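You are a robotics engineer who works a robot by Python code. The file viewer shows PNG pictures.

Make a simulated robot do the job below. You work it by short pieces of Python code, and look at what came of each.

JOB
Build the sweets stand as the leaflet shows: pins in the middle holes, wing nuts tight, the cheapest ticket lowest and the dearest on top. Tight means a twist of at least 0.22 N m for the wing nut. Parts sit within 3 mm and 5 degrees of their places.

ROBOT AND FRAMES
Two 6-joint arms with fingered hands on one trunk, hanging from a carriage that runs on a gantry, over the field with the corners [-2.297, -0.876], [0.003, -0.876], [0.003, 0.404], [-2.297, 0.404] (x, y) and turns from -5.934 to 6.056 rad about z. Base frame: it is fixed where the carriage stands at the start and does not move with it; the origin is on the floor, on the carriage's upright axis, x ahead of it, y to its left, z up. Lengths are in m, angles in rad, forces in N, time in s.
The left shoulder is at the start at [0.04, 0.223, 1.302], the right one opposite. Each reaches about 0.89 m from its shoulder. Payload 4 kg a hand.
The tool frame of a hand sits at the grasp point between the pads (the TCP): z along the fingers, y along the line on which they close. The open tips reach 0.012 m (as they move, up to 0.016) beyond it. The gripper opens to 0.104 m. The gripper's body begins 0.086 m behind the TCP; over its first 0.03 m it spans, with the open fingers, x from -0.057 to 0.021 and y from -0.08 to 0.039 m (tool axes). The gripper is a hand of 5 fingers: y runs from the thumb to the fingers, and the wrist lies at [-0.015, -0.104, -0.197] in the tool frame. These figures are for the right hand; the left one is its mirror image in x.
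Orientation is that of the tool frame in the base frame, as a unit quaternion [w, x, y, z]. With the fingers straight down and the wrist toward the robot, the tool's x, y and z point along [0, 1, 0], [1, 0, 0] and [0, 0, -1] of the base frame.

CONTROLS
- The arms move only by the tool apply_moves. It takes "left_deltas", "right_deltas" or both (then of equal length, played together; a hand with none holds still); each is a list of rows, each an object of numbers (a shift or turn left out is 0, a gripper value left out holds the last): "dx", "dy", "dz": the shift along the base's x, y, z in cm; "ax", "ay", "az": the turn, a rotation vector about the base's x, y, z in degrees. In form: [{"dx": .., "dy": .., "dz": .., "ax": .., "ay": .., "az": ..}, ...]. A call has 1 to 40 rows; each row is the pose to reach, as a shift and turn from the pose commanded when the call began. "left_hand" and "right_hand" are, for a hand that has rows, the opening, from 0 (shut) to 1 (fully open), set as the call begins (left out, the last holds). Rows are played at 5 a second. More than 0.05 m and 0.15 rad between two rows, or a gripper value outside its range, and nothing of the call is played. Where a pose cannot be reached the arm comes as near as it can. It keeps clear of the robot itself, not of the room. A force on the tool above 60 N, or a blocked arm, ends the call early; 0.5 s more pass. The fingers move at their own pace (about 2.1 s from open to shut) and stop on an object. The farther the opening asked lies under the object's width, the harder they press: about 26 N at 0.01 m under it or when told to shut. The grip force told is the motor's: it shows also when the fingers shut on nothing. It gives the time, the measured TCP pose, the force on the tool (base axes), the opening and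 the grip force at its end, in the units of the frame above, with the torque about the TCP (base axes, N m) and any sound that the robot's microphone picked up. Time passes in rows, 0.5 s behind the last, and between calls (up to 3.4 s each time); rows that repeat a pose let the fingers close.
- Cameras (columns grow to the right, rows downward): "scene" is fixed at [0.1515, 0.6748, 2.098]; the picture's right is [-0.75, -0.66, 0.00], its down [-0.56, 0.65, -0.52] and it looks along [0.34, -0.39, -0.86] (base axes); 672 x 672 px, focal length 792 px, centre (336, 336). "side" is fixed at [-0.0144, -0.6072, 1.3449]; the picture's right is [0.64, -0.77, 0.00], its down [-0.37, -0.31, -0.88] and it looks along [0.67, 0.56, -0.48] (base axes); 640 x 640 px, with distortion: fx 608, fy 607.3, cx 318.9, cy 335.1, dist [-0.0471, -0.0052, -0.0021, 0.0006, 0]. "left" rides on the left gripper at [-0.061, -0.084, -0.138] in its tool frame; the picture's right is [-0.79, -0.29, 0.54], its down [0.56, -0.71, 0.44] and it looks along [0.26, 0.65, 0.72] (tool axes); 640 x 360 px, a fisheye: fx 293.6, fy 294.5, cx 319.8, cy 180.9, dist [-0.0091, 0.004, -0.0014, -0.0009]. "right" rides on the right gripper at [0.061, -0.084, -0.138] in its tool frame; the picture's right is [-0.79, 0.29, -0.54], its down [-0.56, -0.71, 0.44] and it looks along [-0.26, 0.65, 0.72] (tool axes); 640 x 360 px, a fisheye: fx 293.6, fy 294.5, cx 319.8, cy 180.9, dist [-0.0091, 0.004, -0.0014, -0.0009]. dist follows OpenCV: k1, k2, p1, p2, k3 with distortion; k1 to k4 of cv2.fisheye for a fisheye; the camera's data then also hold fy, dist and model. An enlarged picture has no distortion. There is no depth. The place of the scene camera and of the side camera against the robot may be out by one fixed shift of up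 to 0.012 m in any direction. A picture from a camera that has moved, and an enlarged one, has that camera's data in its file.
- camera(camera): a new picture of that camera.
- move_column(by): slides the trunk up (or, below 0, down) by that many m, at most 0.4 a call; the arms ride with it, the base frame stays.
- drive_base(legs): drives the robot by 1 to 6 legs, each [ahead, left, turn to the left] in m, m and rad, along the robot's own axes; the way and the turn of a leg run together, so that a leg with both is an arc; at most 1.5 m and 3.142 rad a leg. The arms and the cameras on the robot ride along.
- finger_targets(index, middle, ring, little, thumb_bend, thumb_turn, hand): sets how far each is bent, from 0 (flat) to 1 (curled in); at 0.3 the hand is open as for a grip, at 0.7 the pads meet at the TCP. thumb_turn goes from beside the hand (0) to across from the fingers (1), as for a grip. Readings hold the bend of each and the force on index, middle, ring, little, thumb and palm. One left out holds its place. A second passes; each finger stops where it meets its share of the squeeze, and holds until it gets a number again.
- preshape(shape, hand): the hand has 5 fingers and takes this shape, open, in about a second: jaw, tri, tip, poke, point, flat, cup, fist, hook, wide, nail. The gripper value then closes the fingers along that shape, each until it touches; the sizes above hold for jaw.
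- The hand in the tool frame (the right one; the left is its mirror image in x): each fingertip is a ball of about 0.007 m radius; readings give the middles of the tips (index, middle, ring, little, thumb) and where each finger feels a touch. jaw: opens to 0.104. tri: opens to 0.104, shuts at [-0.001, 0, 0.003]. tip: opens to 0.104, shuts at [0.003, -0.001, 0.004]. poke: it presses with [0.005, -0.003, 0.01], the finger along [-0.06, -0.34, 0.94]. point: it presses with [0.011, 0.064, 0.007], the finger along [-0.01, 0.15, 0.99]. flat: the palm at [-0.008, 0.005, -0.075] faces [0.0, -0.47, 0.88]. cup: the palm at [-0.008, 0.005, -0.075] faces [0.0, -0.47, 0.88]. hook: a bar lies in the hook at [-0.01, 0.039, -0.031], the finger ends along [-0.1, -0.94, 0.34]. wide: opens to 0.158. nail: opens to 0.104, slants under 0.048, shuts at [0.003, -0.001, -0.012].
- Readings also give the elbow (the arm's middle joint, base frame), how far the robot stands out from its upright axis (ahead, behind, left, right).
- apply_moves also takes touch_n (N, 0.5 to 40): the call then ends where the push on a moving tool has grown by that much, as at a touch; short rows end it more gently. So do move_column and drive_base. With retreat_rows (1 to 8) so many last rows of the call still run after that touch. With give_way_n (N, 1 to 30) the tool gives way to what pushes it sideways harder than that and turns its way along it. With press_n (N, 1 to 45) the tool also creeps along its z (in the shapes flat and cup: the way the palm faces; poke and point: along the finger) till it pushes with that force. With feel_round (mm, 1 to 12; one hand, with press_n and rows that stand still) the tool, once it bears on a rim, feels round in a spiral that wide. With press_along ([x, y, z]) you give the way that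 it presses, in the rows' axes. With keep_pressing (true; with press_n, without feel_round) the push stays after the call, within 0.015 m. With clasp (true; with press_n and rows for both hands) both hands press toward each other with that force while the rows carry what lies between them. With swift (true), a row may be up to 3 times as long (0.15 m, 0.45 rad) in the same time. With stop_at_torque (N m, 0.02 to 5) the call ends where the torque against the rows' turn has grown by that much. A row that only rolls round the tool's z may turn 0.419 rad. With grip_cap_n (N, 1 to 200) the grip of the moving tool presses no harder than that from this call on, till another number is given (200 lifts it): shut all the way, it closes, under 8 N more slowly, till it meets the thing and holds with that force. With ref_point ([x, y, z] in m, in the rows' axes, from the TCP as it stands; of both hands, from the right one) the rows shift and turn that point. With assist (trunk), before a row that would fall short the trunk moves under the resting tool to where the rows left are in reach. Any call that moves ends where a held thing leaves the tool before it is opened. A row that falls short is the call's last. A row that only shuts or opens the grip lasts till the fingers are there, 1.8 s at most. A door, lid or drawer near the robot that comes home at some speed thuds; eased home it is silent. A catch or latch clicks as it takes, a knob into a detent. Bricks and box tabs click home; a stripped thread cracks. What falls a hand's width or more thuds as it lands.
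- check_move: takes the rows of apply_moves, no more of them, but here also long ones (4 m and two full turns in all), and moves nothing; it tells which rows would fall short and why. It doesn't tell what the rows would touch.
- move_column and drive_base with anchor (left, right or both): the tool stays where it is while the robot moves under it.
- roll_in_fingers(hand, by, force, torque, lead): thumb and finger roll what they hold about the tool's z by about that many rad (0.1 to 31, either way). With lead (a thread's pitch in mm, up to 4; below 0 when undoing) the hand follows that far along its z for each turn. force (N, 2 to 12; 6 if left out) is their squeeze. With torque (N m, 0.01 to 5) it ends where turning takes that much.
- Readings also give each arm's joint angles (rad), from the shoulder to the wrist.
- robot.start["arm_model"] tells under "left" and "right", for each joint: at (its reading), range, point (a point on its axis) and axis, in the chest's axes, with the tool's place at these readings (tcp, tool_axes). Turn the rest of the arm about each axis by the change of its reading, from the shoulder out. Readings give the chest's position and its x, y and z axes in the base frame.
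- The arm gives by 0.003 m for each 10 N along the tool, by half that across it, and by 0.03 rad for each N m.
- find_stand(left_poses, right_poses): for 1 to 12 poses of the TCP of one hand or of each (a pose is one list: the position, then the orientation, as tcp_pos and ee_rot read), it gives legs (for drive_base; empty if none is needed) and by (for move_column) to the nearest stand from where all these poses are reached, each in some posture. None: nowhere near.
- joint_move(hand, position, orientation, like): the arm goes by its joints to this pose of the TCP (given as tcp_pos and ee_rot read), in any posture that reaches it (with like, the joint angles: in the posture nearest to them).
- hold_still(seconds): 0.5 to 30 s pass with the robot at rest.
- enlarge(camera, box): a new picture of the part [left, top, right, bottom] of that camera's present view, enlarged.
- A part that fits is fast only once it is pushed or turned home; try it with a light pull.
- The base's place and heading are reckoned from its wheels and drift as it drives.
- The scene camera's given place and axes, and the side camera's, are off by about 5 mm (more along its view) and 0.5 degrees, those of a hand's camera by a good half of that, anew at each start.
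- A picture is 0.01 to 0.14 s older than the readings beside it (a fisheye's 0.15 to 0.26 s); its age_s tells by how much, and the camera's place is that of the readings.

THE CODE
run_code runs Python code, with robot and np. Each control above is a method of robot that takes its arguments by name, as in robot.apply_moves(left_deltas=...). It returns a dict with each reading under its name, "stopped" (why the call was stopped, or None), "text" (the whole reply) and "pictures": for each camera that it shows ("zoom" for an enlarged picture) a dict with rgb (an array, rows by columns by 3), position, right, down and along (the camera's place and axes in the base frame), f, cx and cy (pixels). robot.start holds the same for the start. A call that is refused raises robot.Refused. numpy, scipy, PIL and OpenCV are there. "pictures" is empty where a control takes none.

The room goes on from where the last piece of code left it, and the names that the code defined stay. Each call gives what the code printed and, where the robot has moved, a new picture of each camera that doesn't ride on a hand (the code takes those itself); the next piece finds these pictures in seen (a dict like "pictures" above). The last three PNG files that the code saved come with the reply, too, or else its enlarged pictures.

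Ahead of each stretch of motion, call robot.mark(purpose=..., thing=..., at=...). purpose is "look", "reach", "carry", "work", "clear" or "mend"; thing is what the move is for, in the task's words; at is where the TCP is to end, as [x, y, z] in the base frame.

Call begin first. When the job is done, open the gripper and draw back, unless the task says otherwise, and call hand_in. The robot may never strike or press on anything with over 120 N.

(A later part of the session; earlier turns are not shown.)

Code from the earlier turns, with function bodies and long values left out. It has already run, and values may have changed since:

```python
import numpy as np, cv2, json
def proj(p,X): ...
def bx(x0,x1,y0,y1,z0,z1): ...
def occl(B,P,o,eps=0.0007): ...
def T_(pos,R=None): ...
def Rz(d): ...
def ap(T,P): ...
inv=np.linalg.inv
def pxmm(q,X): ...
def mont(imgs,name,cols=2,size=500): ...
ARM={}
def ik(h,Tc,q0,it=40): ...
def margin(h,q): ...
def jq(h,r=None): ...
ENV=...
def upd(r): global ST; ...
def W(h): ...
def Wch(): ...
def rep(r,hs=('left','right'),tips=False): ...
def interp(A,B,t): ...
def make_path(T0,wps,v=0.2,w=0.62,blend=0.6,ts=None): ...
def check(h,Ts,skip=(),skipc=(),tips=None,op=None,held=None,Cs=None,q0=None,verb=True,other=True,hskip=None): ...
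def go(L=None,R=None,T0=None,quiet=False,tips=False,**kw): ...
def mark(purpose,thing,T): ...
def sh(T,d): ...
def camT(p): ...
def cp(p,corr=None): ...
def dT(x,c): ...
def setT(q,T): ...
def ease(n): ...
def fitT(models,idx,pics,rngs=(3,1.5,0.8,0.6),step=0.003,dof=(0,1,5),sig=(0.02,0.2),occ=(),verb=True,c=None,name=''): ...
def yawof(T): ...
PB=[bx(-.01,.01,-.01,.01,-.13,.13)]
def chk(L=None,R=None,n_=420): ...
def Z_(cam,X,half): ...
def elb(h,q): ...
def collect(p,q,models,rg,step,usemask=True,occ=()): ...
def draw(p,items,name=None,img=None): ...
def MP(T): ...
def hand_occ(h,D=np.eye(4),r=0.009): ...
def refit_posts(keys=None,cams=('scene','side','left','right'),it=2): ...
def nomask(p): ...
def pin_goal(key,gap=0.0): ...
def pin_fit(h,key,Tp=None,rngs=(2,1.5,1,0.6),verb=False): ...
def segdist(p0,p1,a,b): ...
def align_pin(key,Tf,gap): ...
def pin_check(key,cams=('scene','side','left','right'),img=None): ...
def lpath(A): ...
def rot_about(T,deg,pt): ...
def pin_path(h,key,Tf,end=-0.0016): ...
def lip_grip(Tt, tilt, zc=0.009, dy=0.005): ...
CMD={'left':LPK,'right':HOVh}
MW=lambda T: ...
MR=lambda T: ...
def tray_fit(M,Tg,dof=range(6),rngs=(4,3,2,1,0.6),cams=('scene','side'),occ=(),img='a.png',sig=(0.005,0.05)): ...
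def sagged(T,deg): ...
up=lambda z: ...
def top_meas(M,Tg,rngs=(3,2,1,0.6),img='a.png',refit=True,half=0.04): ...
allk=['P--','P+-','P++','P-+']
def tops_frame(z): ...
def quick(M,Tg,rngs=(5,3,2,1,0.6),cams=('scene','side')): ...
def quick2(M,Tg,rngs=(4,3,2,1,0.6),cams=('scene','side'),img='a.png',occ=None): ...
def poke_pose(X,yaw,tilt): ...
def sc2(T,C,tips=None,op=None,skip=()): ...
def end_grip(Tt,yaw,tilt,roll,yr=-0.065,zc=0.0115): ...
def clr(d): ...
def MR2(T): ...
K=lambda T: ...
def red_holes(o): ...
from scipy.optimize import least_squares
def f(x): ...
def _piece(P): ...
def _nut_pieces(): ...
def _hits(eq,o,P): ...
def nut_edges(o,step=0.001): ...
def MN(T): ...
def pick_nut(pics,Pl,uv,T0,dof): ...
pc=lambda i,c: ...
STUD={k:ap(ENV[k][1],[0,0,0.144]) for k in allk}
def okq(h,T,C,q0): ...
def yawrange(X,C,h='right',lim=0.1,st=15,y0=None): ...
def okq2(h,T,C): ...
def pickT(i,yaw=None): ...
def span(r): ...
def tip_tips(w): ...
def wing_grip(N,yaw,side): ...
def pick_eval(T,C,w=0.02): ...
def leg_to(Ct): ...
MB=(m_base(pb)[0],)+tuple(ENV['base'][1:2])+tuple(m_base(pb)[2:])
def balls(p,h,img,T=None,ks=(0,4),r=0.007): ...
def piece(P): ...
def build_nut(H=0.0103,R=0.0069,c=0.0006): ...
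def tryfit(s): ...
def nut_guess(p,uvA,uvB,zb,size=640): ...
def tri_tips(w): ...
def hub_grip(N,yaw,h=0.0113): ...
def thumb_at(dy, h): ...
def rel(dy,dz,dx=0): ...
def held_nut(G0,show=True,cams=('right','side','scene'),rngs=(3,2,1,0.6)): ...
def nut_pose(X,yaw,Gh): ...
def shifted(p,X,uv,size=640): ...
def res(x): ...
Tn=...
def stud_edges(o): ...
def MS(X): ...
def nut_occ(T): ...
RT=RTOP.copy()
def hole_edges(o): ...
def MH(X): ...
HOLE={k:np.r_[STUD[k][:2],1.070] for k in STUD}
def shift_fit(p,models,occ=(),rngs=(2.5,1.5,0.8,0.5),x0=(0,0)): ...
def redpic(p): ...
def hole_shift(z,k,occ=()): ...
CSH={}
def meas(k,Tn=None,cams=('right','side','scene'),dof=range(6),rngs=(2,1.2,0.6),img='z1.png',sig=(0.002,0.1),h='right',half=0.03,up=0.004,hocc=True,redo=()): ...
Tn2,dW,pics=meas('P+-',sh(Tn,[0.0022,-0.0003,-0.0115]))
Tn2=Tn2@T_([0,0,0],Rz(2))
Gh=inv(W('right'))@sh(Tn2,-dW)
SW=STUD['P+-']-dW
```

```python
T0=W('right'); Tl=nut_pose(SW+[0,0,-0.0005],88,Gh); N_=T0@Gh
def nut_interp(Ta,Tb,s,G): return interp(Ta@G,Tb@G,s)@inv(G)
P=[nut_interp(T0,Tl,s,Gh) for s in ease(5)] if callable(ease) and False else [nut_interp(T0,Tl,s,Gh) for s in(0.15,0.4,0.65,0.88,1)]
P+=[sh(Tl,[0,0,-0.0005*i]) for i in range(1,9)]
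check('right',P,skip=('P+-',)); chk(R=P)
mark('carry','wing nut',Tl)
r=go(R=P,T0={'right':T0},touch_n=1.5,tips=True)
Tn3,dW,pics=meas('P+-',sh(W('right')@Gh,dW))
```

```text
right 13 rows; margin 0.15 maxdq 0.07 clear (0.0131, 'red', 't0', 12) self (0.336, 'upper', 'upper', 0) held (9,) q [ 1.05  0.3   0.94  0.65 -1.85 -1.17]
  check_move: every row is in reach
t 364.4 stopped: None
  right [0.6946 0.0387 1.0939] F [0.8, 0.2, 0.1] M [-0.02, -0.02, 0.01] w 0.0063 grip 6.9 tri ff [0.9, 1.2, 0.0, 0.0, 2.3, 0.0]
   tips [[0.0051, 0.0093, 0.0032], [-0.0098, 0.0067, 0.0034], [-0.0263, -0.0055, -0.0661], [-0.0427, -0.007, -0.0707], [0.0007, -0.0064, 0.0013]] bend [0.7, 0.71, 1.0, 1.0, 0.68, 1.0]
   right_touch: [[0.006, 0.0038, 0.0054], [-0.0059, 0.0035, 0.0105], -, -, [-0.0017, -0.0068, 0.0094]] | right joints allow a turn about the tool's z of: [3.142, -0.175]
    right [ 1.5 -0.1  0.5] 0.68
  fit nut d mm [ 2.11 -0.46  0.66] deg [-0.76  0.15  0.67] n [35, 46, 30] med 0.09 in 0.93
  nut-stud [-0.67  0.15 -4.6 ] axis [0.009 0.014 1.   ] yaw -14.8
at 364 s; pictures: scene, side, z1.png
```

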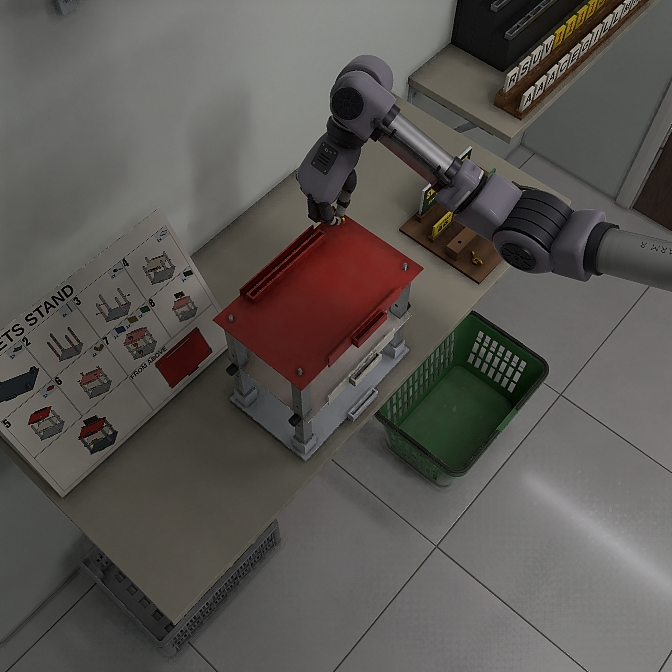

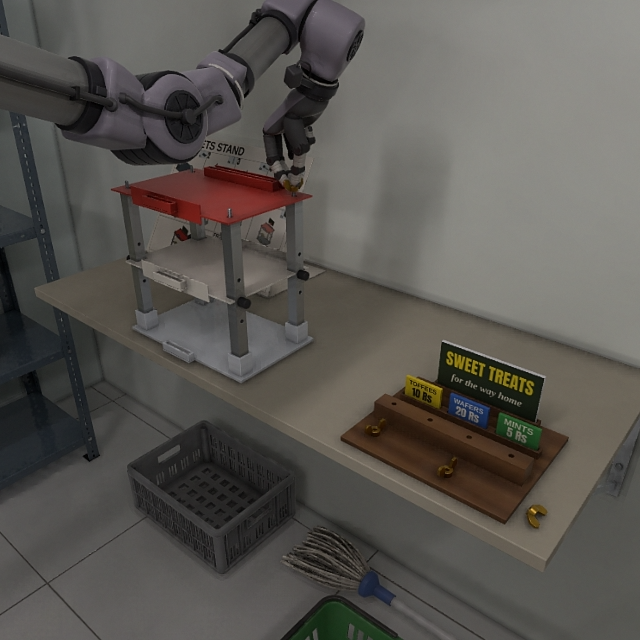

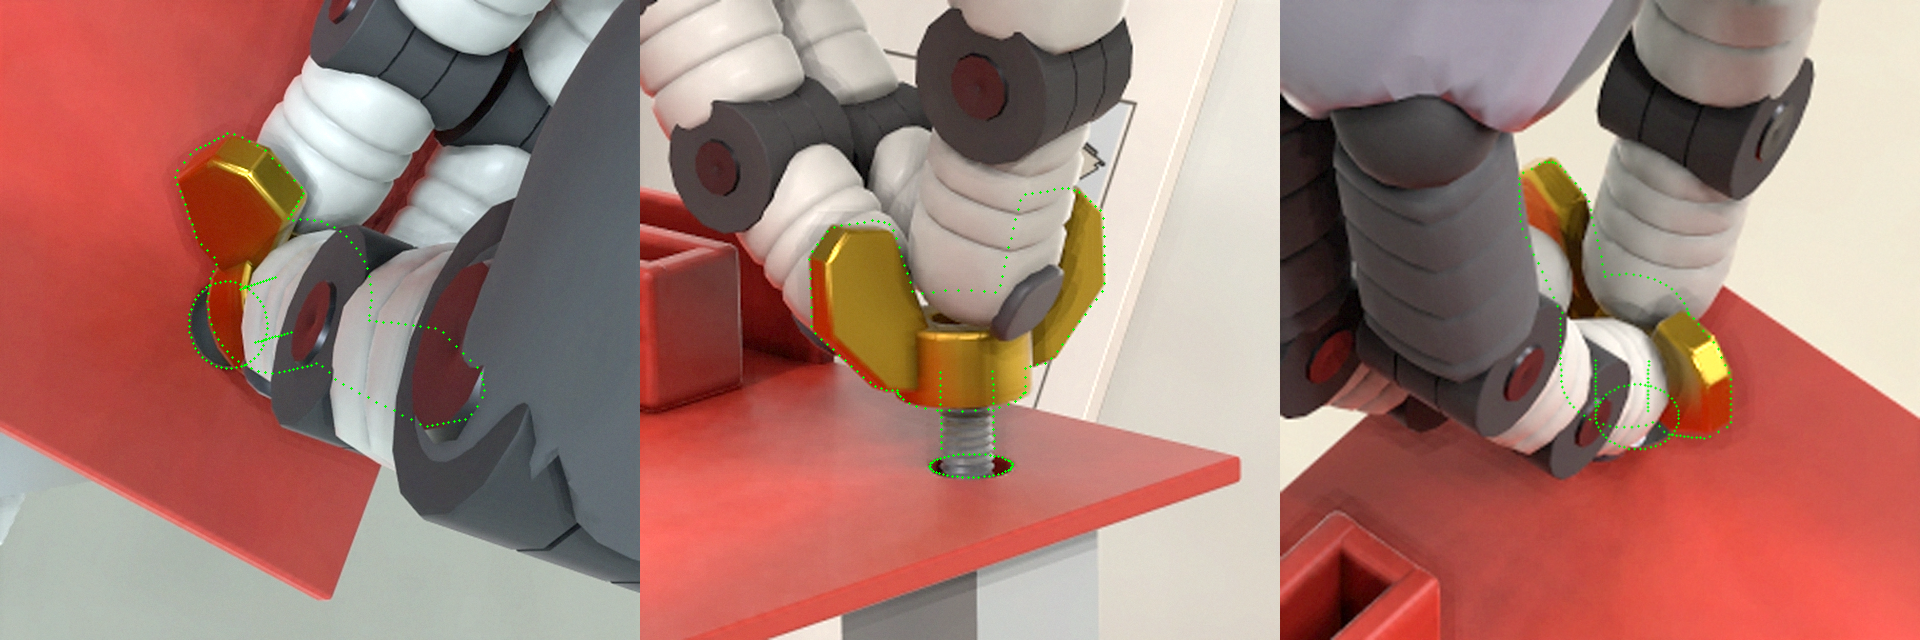

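```python
CMD['right']=P[-1]; T0=CMD['right']
P=[sh(T0,[0.0004*min(1,i/2),0,-0.0005*i]) for i in range(1,15)]
r=go(R=P,T0=CMD,touch_n=1.5,tips=True)
Tn3,dW,pics=meas('P+-',sh(Tn3,[0.0004,0,W('right')[2,3]-1.0939]),cams=('side','scene'))
```

```text
t 366.5 stopped: stopped in row 8 (right hand): the force on the tool changed by as much as was asked; the commanded pose now lies on the row's line, as far along as the tool got
  right [0.696  0.0384 1.0895] F [0.8, 0.0, 0.2] M [-0.01, 0.0, -0.03] w 0.0072 grip 7.3 tri ff [0.1, 0.7, 0.0, 0.1, 1.2, 0.0]
   tips [[0.0051, 0.0093, 0.0032], [-0.0105, 0.0061, 0.0025], [-0.027, -0.0042, -0.0664], [-0.0429, -0.0073, -0.0702], [0.0012, -0.0045, 0.0001]] bend [0.7, 0.71, 1.0, 1.0, 0.67, 1.0]
   right_touch: [-, [-0.0063, 0.0033, 0.0091], -, -, [0.0003, -0.0026, 0.0058]] | right joints allow a turn about the tool's z of: [3.142, -0.175] | stopped in row 8 (right hand): the force on the tool changed by as much as was asked; the commanded pose now lies on the row's line, as far along as the tool got
  fit nut d mm [-0.07 -0.54  0.59] deg [ 0.47 -0.41  0.61] n [59, 30] med 0.07 in 0.96
  nut-stud [-0.34 -0.39 -8.4 ] axis [0.002 0.006 1.   ] yaw -14.2
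at 366 s; pictures: scene, side, z1.png
```

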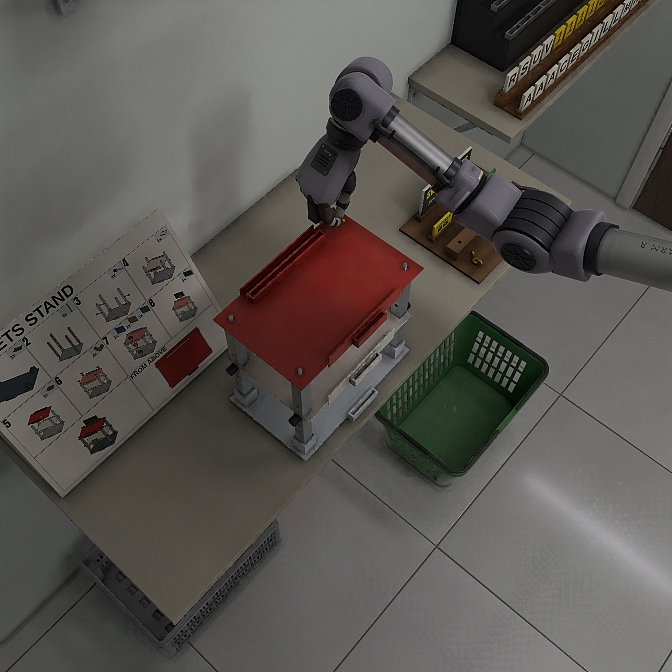

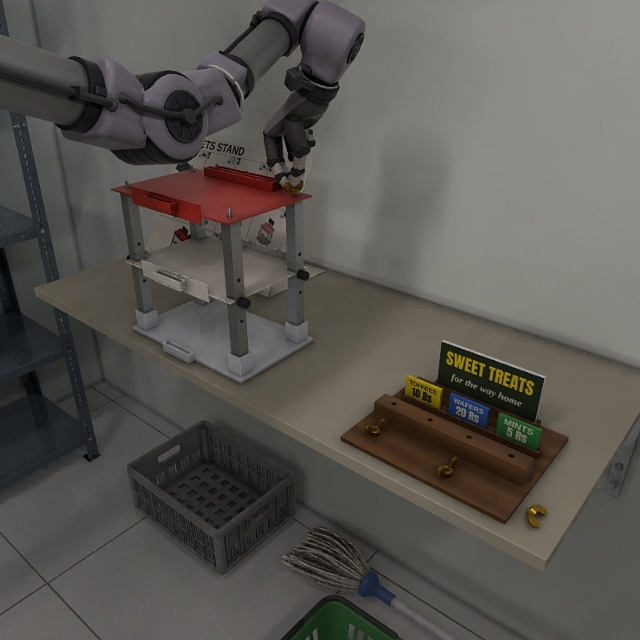

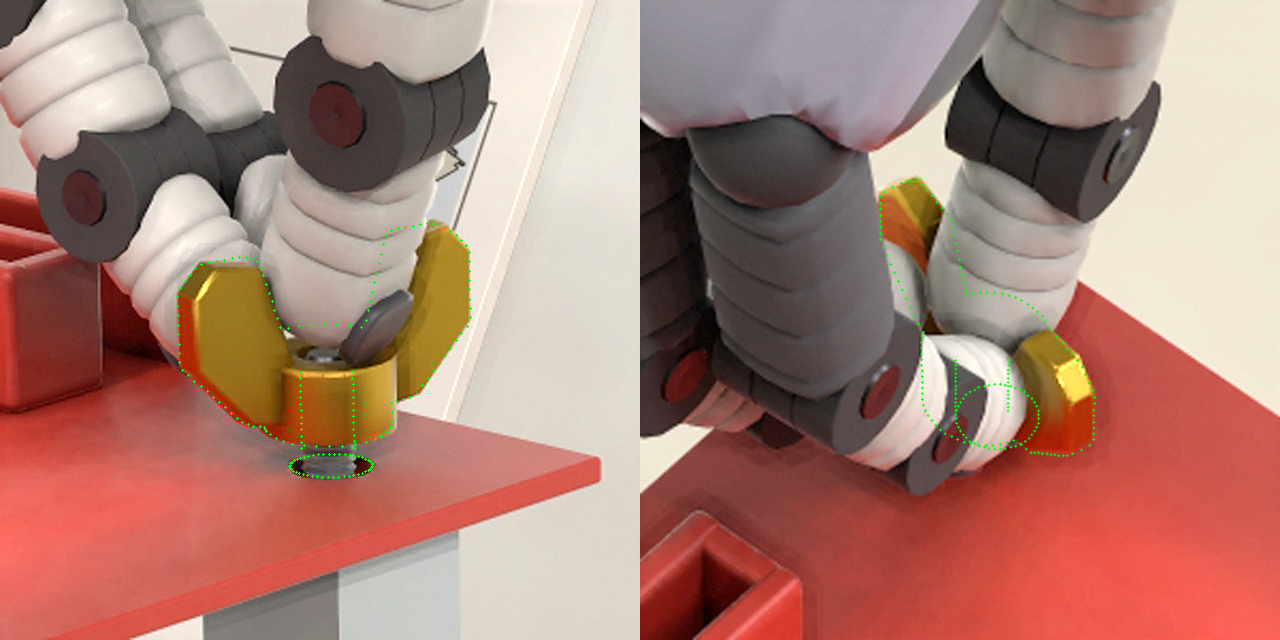

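```python
T0=W('right'); Cx=STUD['P+-']-np.array([0.0012,0,0.0005]); print(ap(inv(T0),np.r_[Cx[:2],Tn3[2,3]]))
def turn_about(T,C,deg): return dT(np.r_[0,0,0,0,0,np.radians(deg)],np.array(C))@T
angs=np.r_[-3,-9,np.arange(-17,-153,-8.4),-156,-160]
P=[turn_about(T0,Cx,x) for x in angs]; check('right',P,skip=('P+-',)); chk(R=P)
mark('work','wing nut',P[-1])
r=go(R=P,T0={'right':T0},press_n=2.5,press_along=[0,0,-1],stop_at_torque=0.15,tips=True)
yw=yawof(W('right'))-yawof(T0); print('turned',yw)
Tg=turn_about(Tn3,STUD['P+-'],(yw+180)%360-180+20)
Tn4,dW,pics=meas('P+-',None,cams=('right','side','scene'))
```

```text
[-0.0013  0.0015  0.016 ]
  right 21 rows; margin 0.14 maxdq 0.15 clear (0.008, 'red', 't0', 0) self (0.336, 'upper', 'upper', 0) held (9,) q [ 0.99  0.04  0.9  -0.48 -1.87  1.45]
  check_move: every row is in reach
t 371.2 stopped: None
  right [0.7016 0.0347 1.0907] F [1.9, -1.8, 3.9] M [0.02, -0.02, 0.03] w 0.0031 grip 1.5 tri ff [0.0, 2.3, 0.0, 0.0, 3.5, 0.0]
   tips [[0.0066, 0.0074, 0.0042], [-0.0101, 0.0082, 0.0043], [-0.0262, -0.0069, -0.0598], [-0.0422, -0.0085, -0.0645], [0.0002, -0.0065, 0.0025]] bend [0.7, 0.69, 0.98, 0.99, 0.68, 1.0]
   right_touch: [-, [-0.015, 0.0056, 0.0055], -, -, [-0.0002, -0.009, 0.0111]] | right joints allow a turn about the tool's z of: [0.349, -2.793]
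turned -160.37678867433925
    right [-0.9  2.9 -1.1] 0.18
at 371 s; pictures: scene, side, z1.png
```

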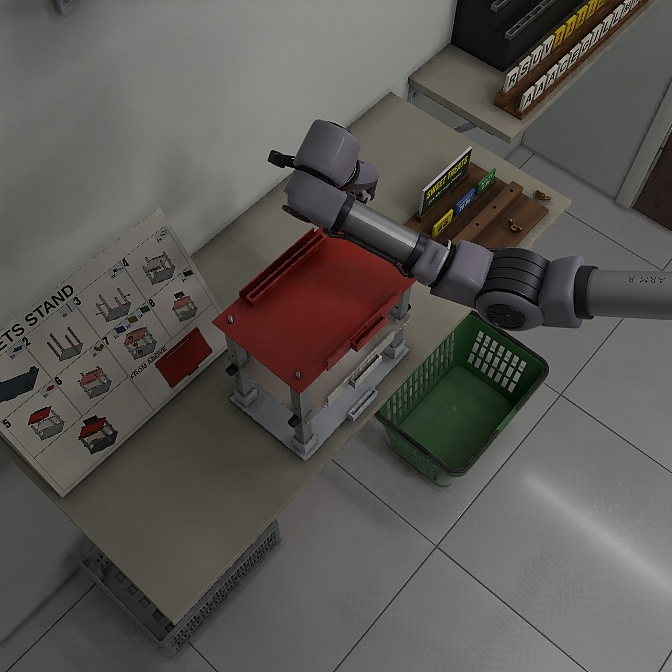

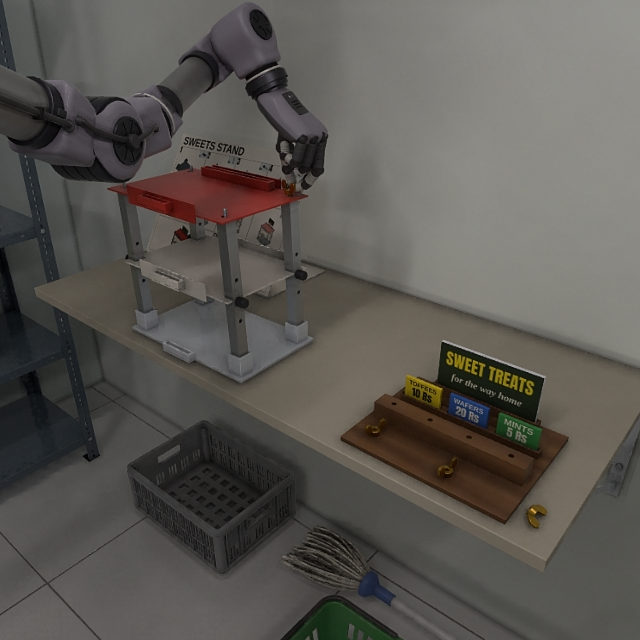

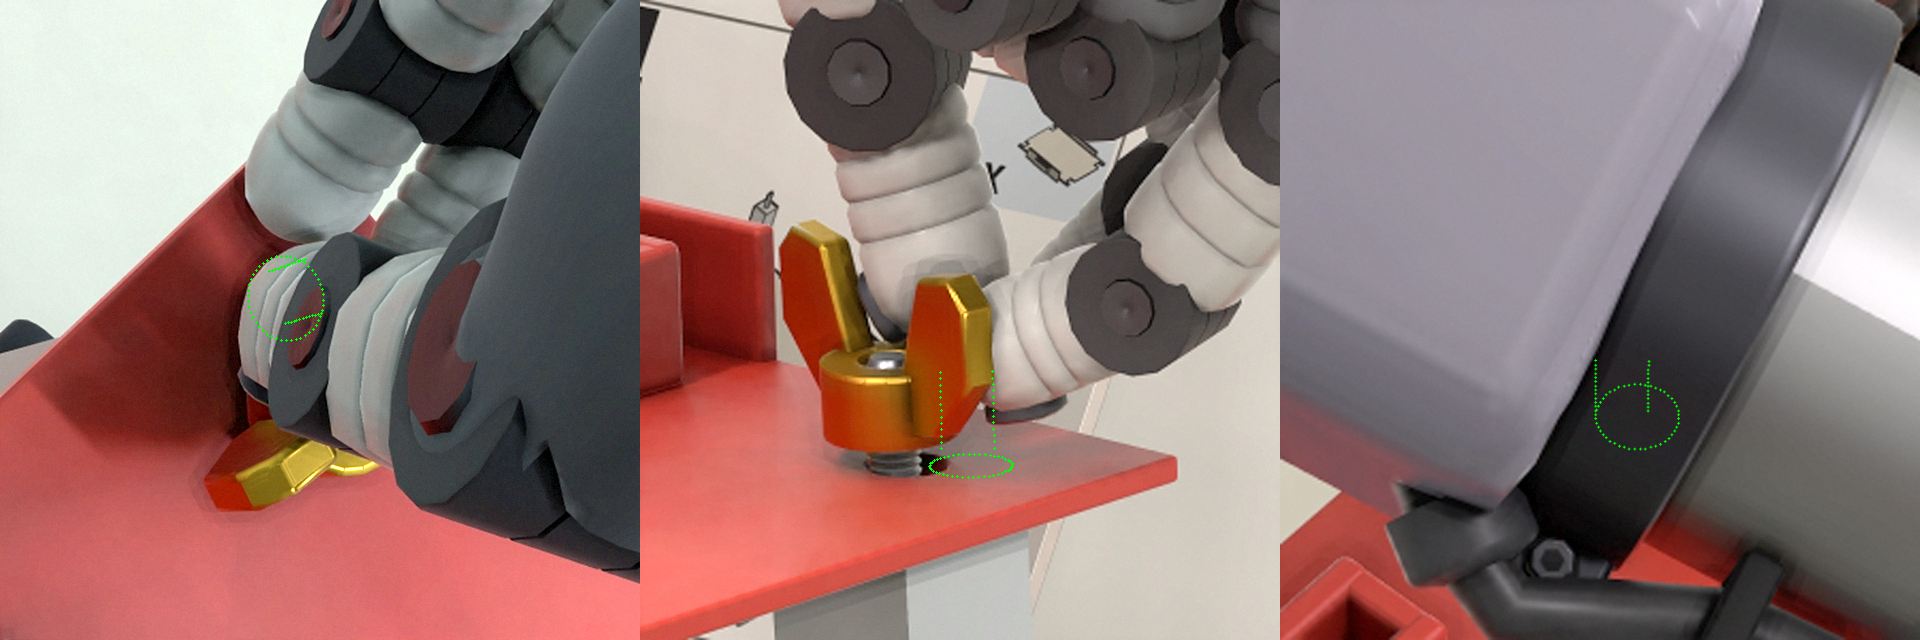

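```python
zs=Z_('side',[0.62,0.13,0.94],0.22); zc=Z_('scene',[0.62,0.16,0.94],0.22)
MBs=[MB]+[MP(ENV[k][1]) for k in allk]+[MW(ENV['white'][1]),MR2(RT)]
mont([draw(zs,MBs),draw(zc,MBs)],'z1.png',2,950)
print(np.array(PB)); print(ENV['P+-'][1])
```

```text
[[[-0.01 -0.01 -0.13]
  [ 0.01  0.01  0.13]]]
[[ 1.     -0.0069  0.0002  0.6974]
 [ 0.0069  1.      0.0012  0.0357]
 [-0.0002 -0.0012  1.      0.9376]
 [ 0.      0.      0.      1.    ]]
at 371 s; pictures: z1.png
```

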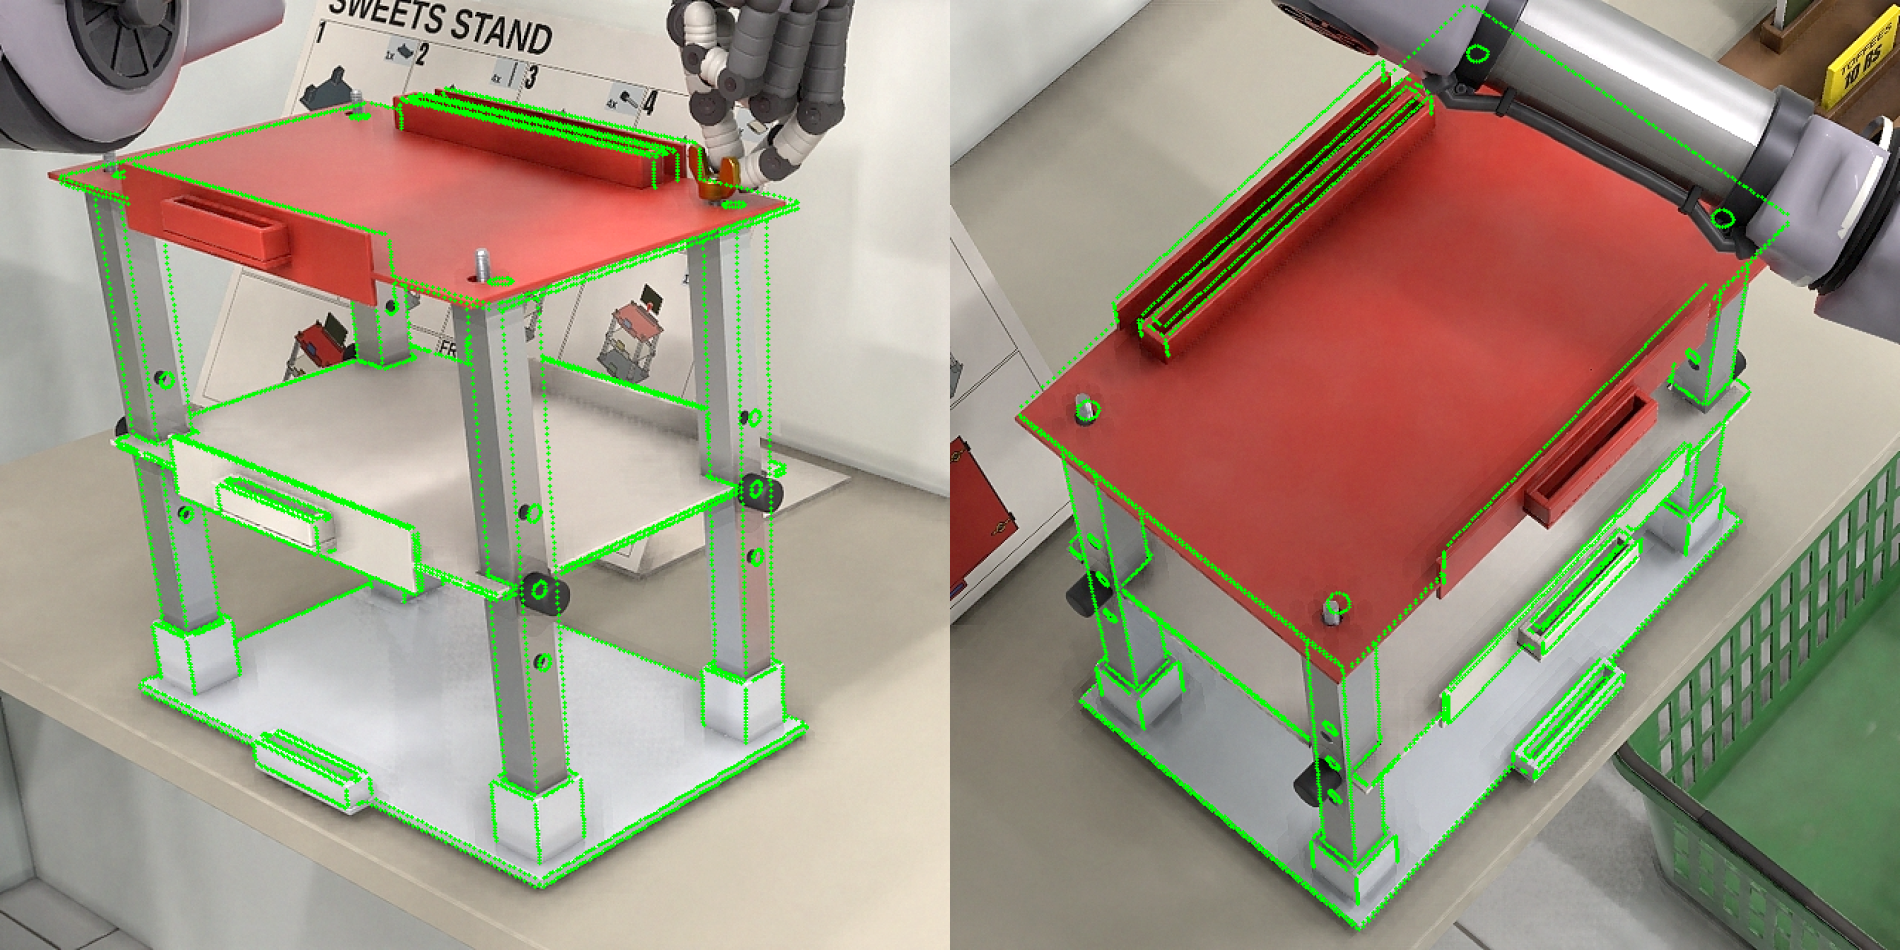

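```python
T0=W('right'); S=STUD['P+-']
BALL=np.array([0.0056,-0.0007,0.0035])
HVp=poke_pose([S[0],S[1]-0.012,1.112],-20,15)
P=make_path(T0,[(sh(T0,[0.002,-0.002,0.012]),0.04),(sh(T0,[0.002,-0.004,0.027]),0.06),HVp],v=0.1,w=0.7,blend=0.4)
check('right',P,skip=('P+-',)); chk(R=P)
mark('clear','wing nut',HVp)
go(R=P,T0={'right':T0}); CMD['right']=P[-1]
r=upd(robot.preshape(shape='poke',hand='right')); rep(r,['right'],True)
```

```text
right 12 rows; margin 0.12 maxdq 0.12 clear (0.0103, 'red', 't1', 0) self (0.336, 'upper', 'upper', 0) held (9,) q [ 0.61  0.05  1.56 -0.51 -1.43  0.59]
  check_move: every row is in reach
t 372.4 stopped: stopped in row 4 (right hand): the held thing left the tool; the commanded pose is now the measured one
  right [0.6998 0.0334 1.104 ] F [0.9, -1.0, 3.4] M [-0.08, 0.03, 0.0] w 0.003 grip 0.0 tri ff [0.1, 3.8, 0.0, 0.0, 0.0, 0.1]
   right_touch: [-, [-0.0108, 0.0084, 0.009], -, -, -] | right joints allow a turn about the tool's z of: [0.349, -2.793] | stopped in row 4 (right hand): the held thing left the tool; the commanded pose is now the measured one
t 374.1 stopped: None
  right [0.7018 0.0335 1.1028] F [0.2, -0.5, -0.8] M [0.04, 0.02, 0.0] w 0.0 grip 0.1 poke ff [0.0, 0.1, 0.1, 0.1, 0.0, 0.0]
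   tips [[0.0061, 0.0057, 0.0052], [-0.01, -0.0023, -0.0426], [-0.0259, -0.0072, -0.0516], [-0.041, -0.0092, -0.057], [0.0096, 0.0008, -0.0378]] bend [0.69, 0.9, 0.92, 0.93, 1.0, 0.96]
at 374 s; pictures: scene, side
```

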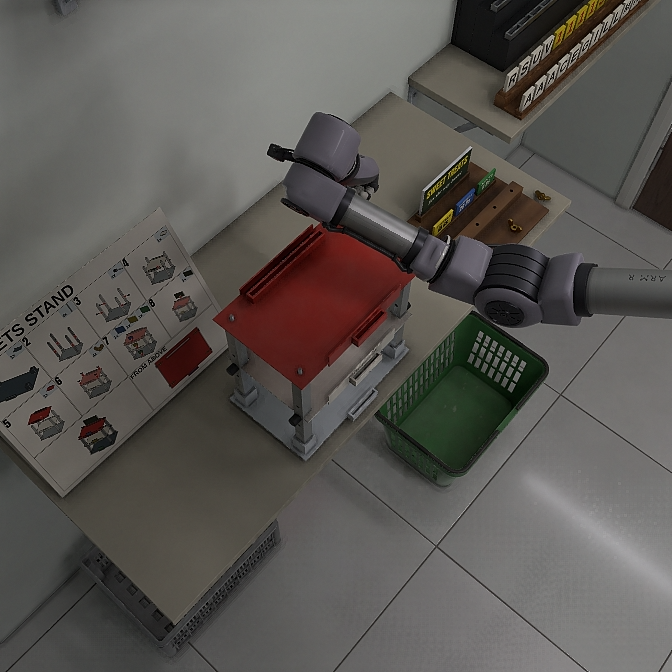

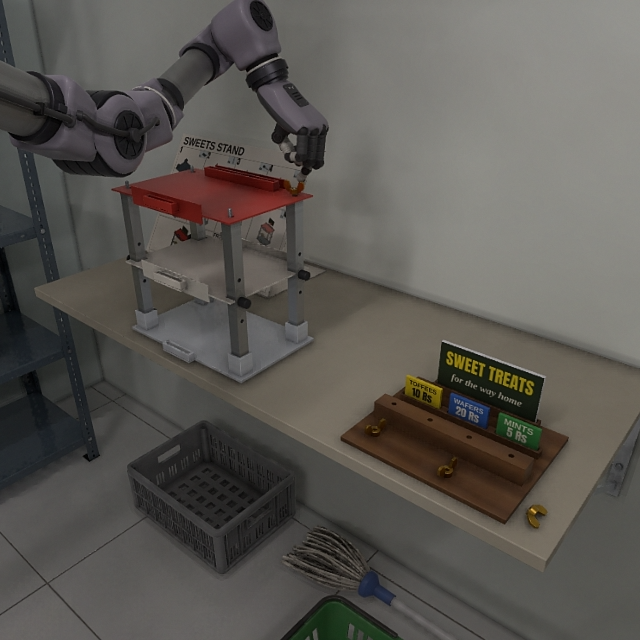

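```python
zz=[nomask(Z_(c,S+[0,0,0.002],0.035)) for c in('right','side','scene')]
mont([draw(z,[MH(HOLE['P+-']),MS(S)]) for z in zz],'z1.png',3,640)
zs=Z_('side',[0.62,0.13,0.94],0.22); zc=Z_('scene',[0.62,0.16,0.94],0.22)
mont([draw(zs,MBs),draw(zc,MBs)],'z2.png',2,800)
```

```text
at 374 s; pictures: z1.png, z2.png
```

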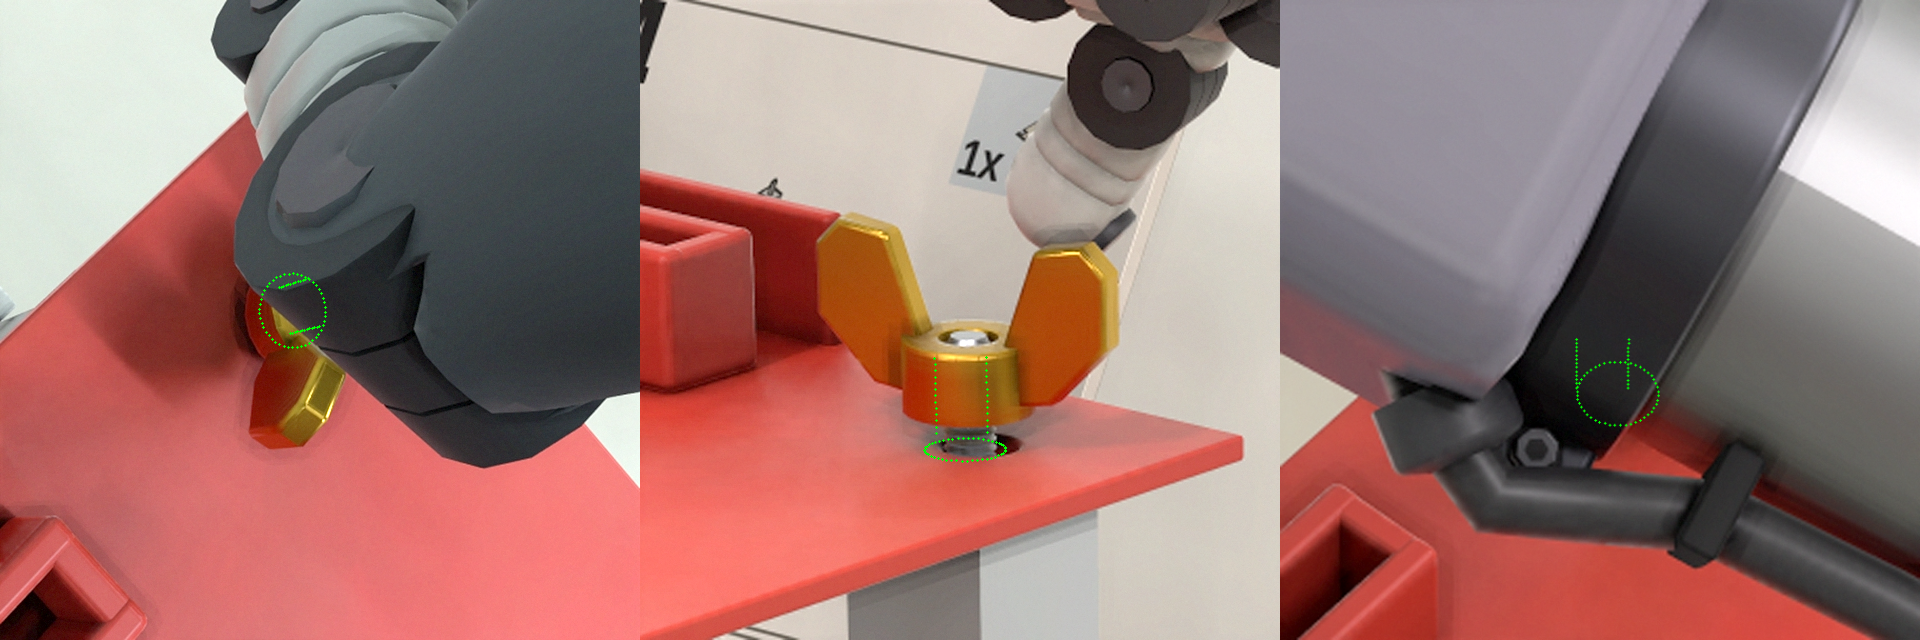

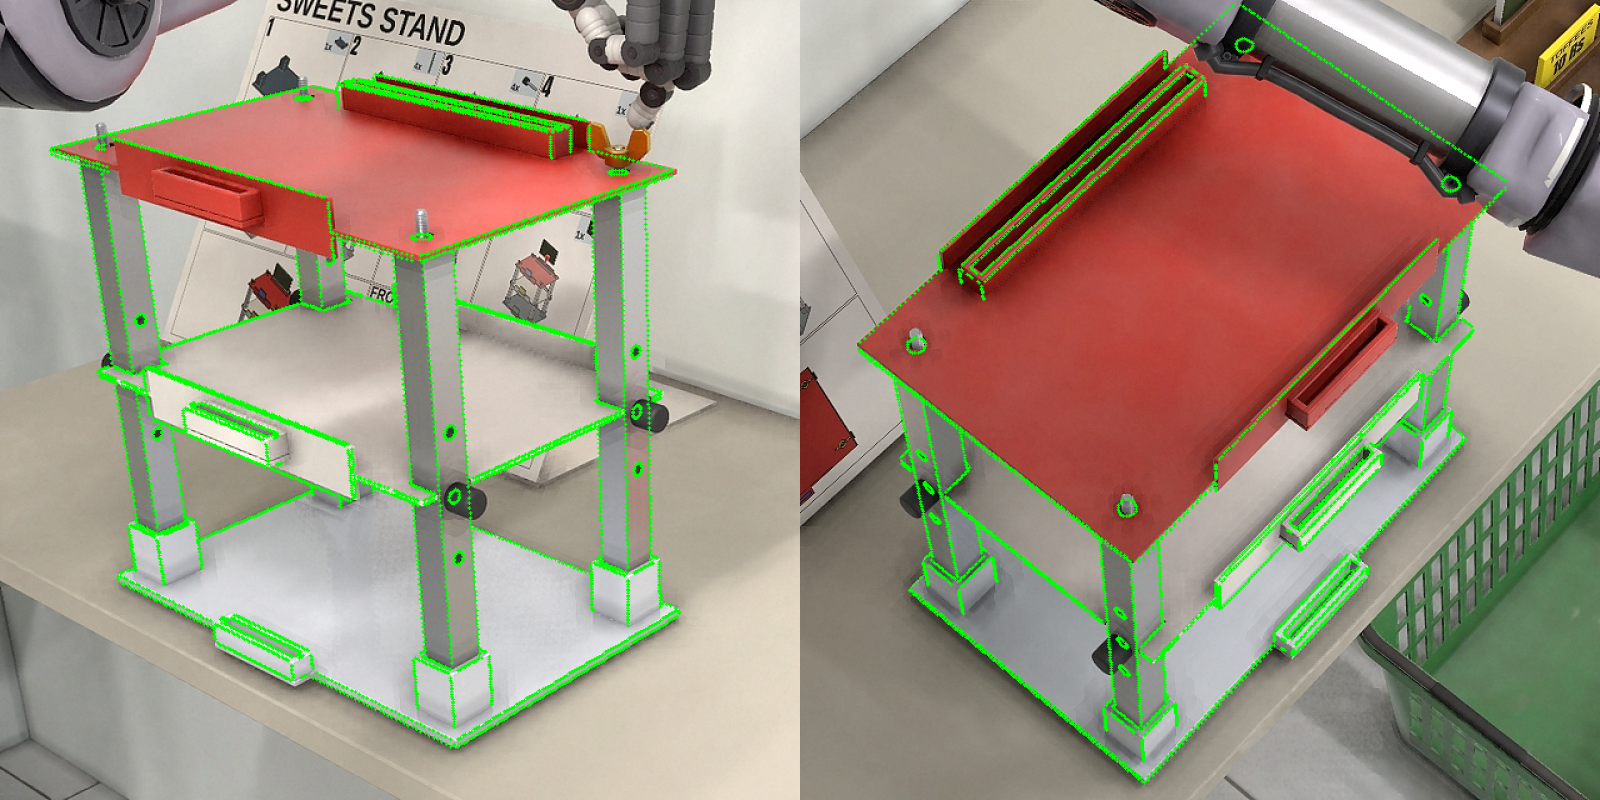

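```python
r=upd(robot.hold_still(seconds=0.5)); rep(r,['right'],True)
def nut_side(k,yaw0=None,z0=None,img='z1.png',cams=('side',),hocc=True):
    """height, yaw and sideways offset of a nut on stud k, from the side camera"""
    S=STUD[k]; pics=[]
    for c in cams:
        z=nomask(Z_(c,S+[0,0,0.002],0.028))
        if (c,k) in CSH: T=camT(cp(z)); T[:3,3]+=CSH[c,k]; z['Tw']=T
        pics.append(z)
    z=pics[0]; q=cp(z); best=None; occ=hand_occ('right',r=0.007) if hocc else ()
    for y in (np.arange(0,180,12) if yaw0 is None else [yaw0]):
        T=fitT([MN(T_([S[0],S[1],1.0725 if z0 is None else z0],Rz(y)))],[0],pics,rngs=(2.5,1.5,0.8,0.5),step=0.0007,dof=(0,1,2,5),sig=(0.0012,0.3),occ=occ,verb=False)
        D=collect(z,q,[MN(T)],0.35,0.0007,occ=occ); n=sum(len(d[1]) for d in D)
        if best is None or n>best[0]: best=(n,T)
    T=best[1]; print('  nut',k,'n',best[0],'off',np.round((T[:3,3]-S)[:2]*1000,1),'gap %.2f'%((T[2,3]-1.070)*1000),'yaw %.1f'%(yawof(T)%180))
    if img: mont([draw(p,[MN(T),MH(HOLE[k])]) for p in pics],img,len(pics),640)
    return T
Tn=nut_side('P+-')
```

```text
t 374.6 stopped: None
  right [0.7018 0.0335 1.1028] F [0.2, 0.0, -0.7] M [0.03, -0.02, -0.03] w 0.0 grip 0.1 poke ff [0.0, 0.0, 0.1, 0.0, 0.1, 0.0]
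   tips [[0.0054, 0.0005, 0.0026], [-0.0099, -0.0045, -0.047], [-0.0256, -0.0072, -0.0548], [-0.0407, -0.0102, -0.0625], [0.0059, -0.0041, -0.0412]] bend [0.71, 0.93, 0.95, 0.96, 1.0, 1.0]
  nut P+- n 60 off [-0. -0.] gap 3.31 yaw 105.4
at 375 s; pictures: scene, side, z1.png
```

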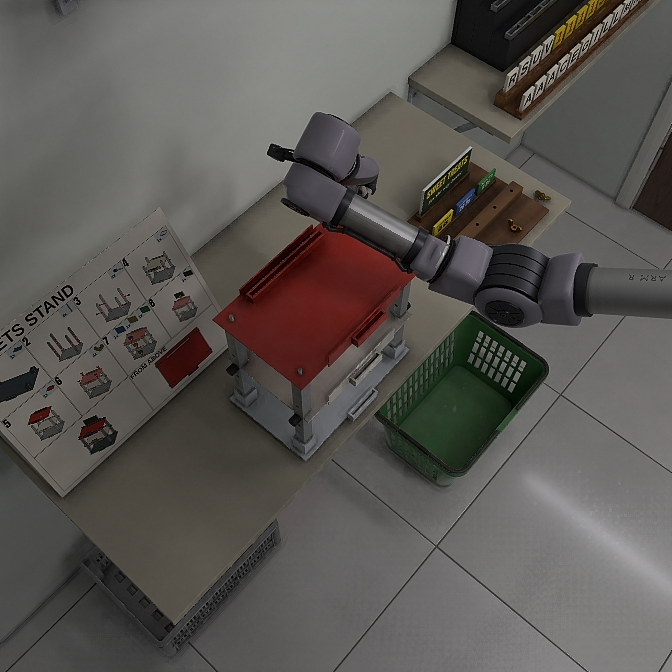

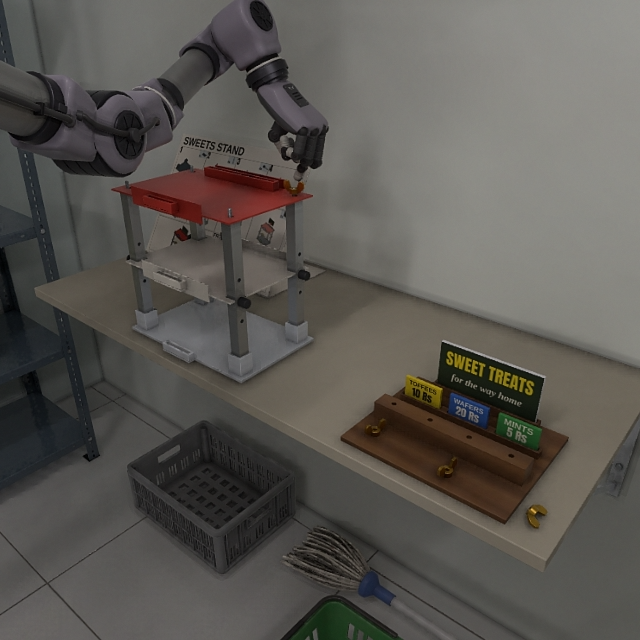

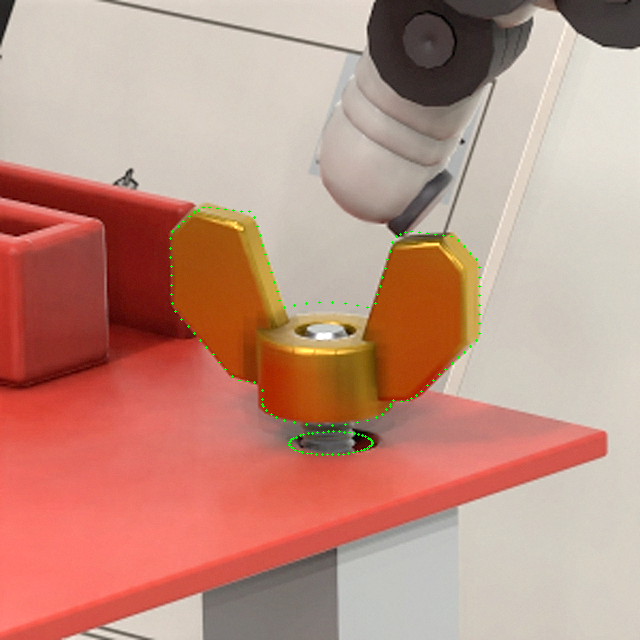

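```python
BALL=np.array([0.0056,-0.0005,0.0032]); SW=STUD['P+-']-np.array([0.001,0,0.0005])
def cpose(C,ang,Rc,z,yaw,tilt): return poke_pose([C[0]+Rc*np.cos(np.radians(ang)),C[1]+Rc*np.sin(np.radians(ang)),z],yaw,tilt)
T0=W('right'); zc=1.0733+0.0155-0.0005
A0=cpose(SW,10,0.0165,zc,-20,15)
P=make_path(T0,[(sh(T0,[0.002,0,0.005]),0.05),sh(A0,[0,0,0.014]),(A0,0.04)],v=0.08,w=0.7,blend=0.4)
P+=[cpose(SW,a_,0.0165,zc,-20,15) for a_ in(-10,-35,-60,-85,-110,-135)]
check('right',P,skip=('P+-',)); chk(R=P)
mark('work','wing nut',P[-1])
r=go(R=P,T0={'right':T0},tips=True); CMD['right']=P[-1]
Tn=nut_side('P+-')
z=Z_('side',S,0.035); zr=Z_('right',S,0.035); zc_=Z_('scene',S,0.035)
mont([balls(z_,'right',draw(z_,[MS(S),MN(Tn)]),ks=(0,)) for z_ in(zr,z,zc_)],'z2.png',3,640)
```

```text
right 18 rows; margin 0.12 maxdq 0.11 clear (0.0122, 'red', 't0', 11) self (0.336, 'upper', 'upper', 0) held (9,) q [ 0.54  0.04  1.59 -0.52 -1.4   0.61]
  check_move: every row is in reach
t 378.5 stopped: None
  right [0.6844 0.0202 1.0914] F [3.3, -2.6, 0.1] M [-0.01, 0.0, -0.02] w 0.0 grip 0.1 poke ff [4.0, 0.0, 0.1, 0.0, 0.1, 0.0]
   tips [[0.0059, 0.0042, 0.0048], [-0.0099, -0.0045, -0.047], [-0.0256, -0.0072, -0.0548], [-0.0407, -0.0102, -0.0625], [0.0059, -0.0041, -0.0412]] bend [0.68, 0.93, 0.95, 0.96, 1.0, 1.0]
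   right_touch: [[0.0053, -0.0006, 0.0016], -, -, -, -] | right joints allow a turn about the tool's z of: [1.571, -2.443]
  nut P+- n 44 off [-8.  -0.1] gap 3.10 yaw 71.2
at 379 s; pictures: scene, side, z1.png, z2.png
```

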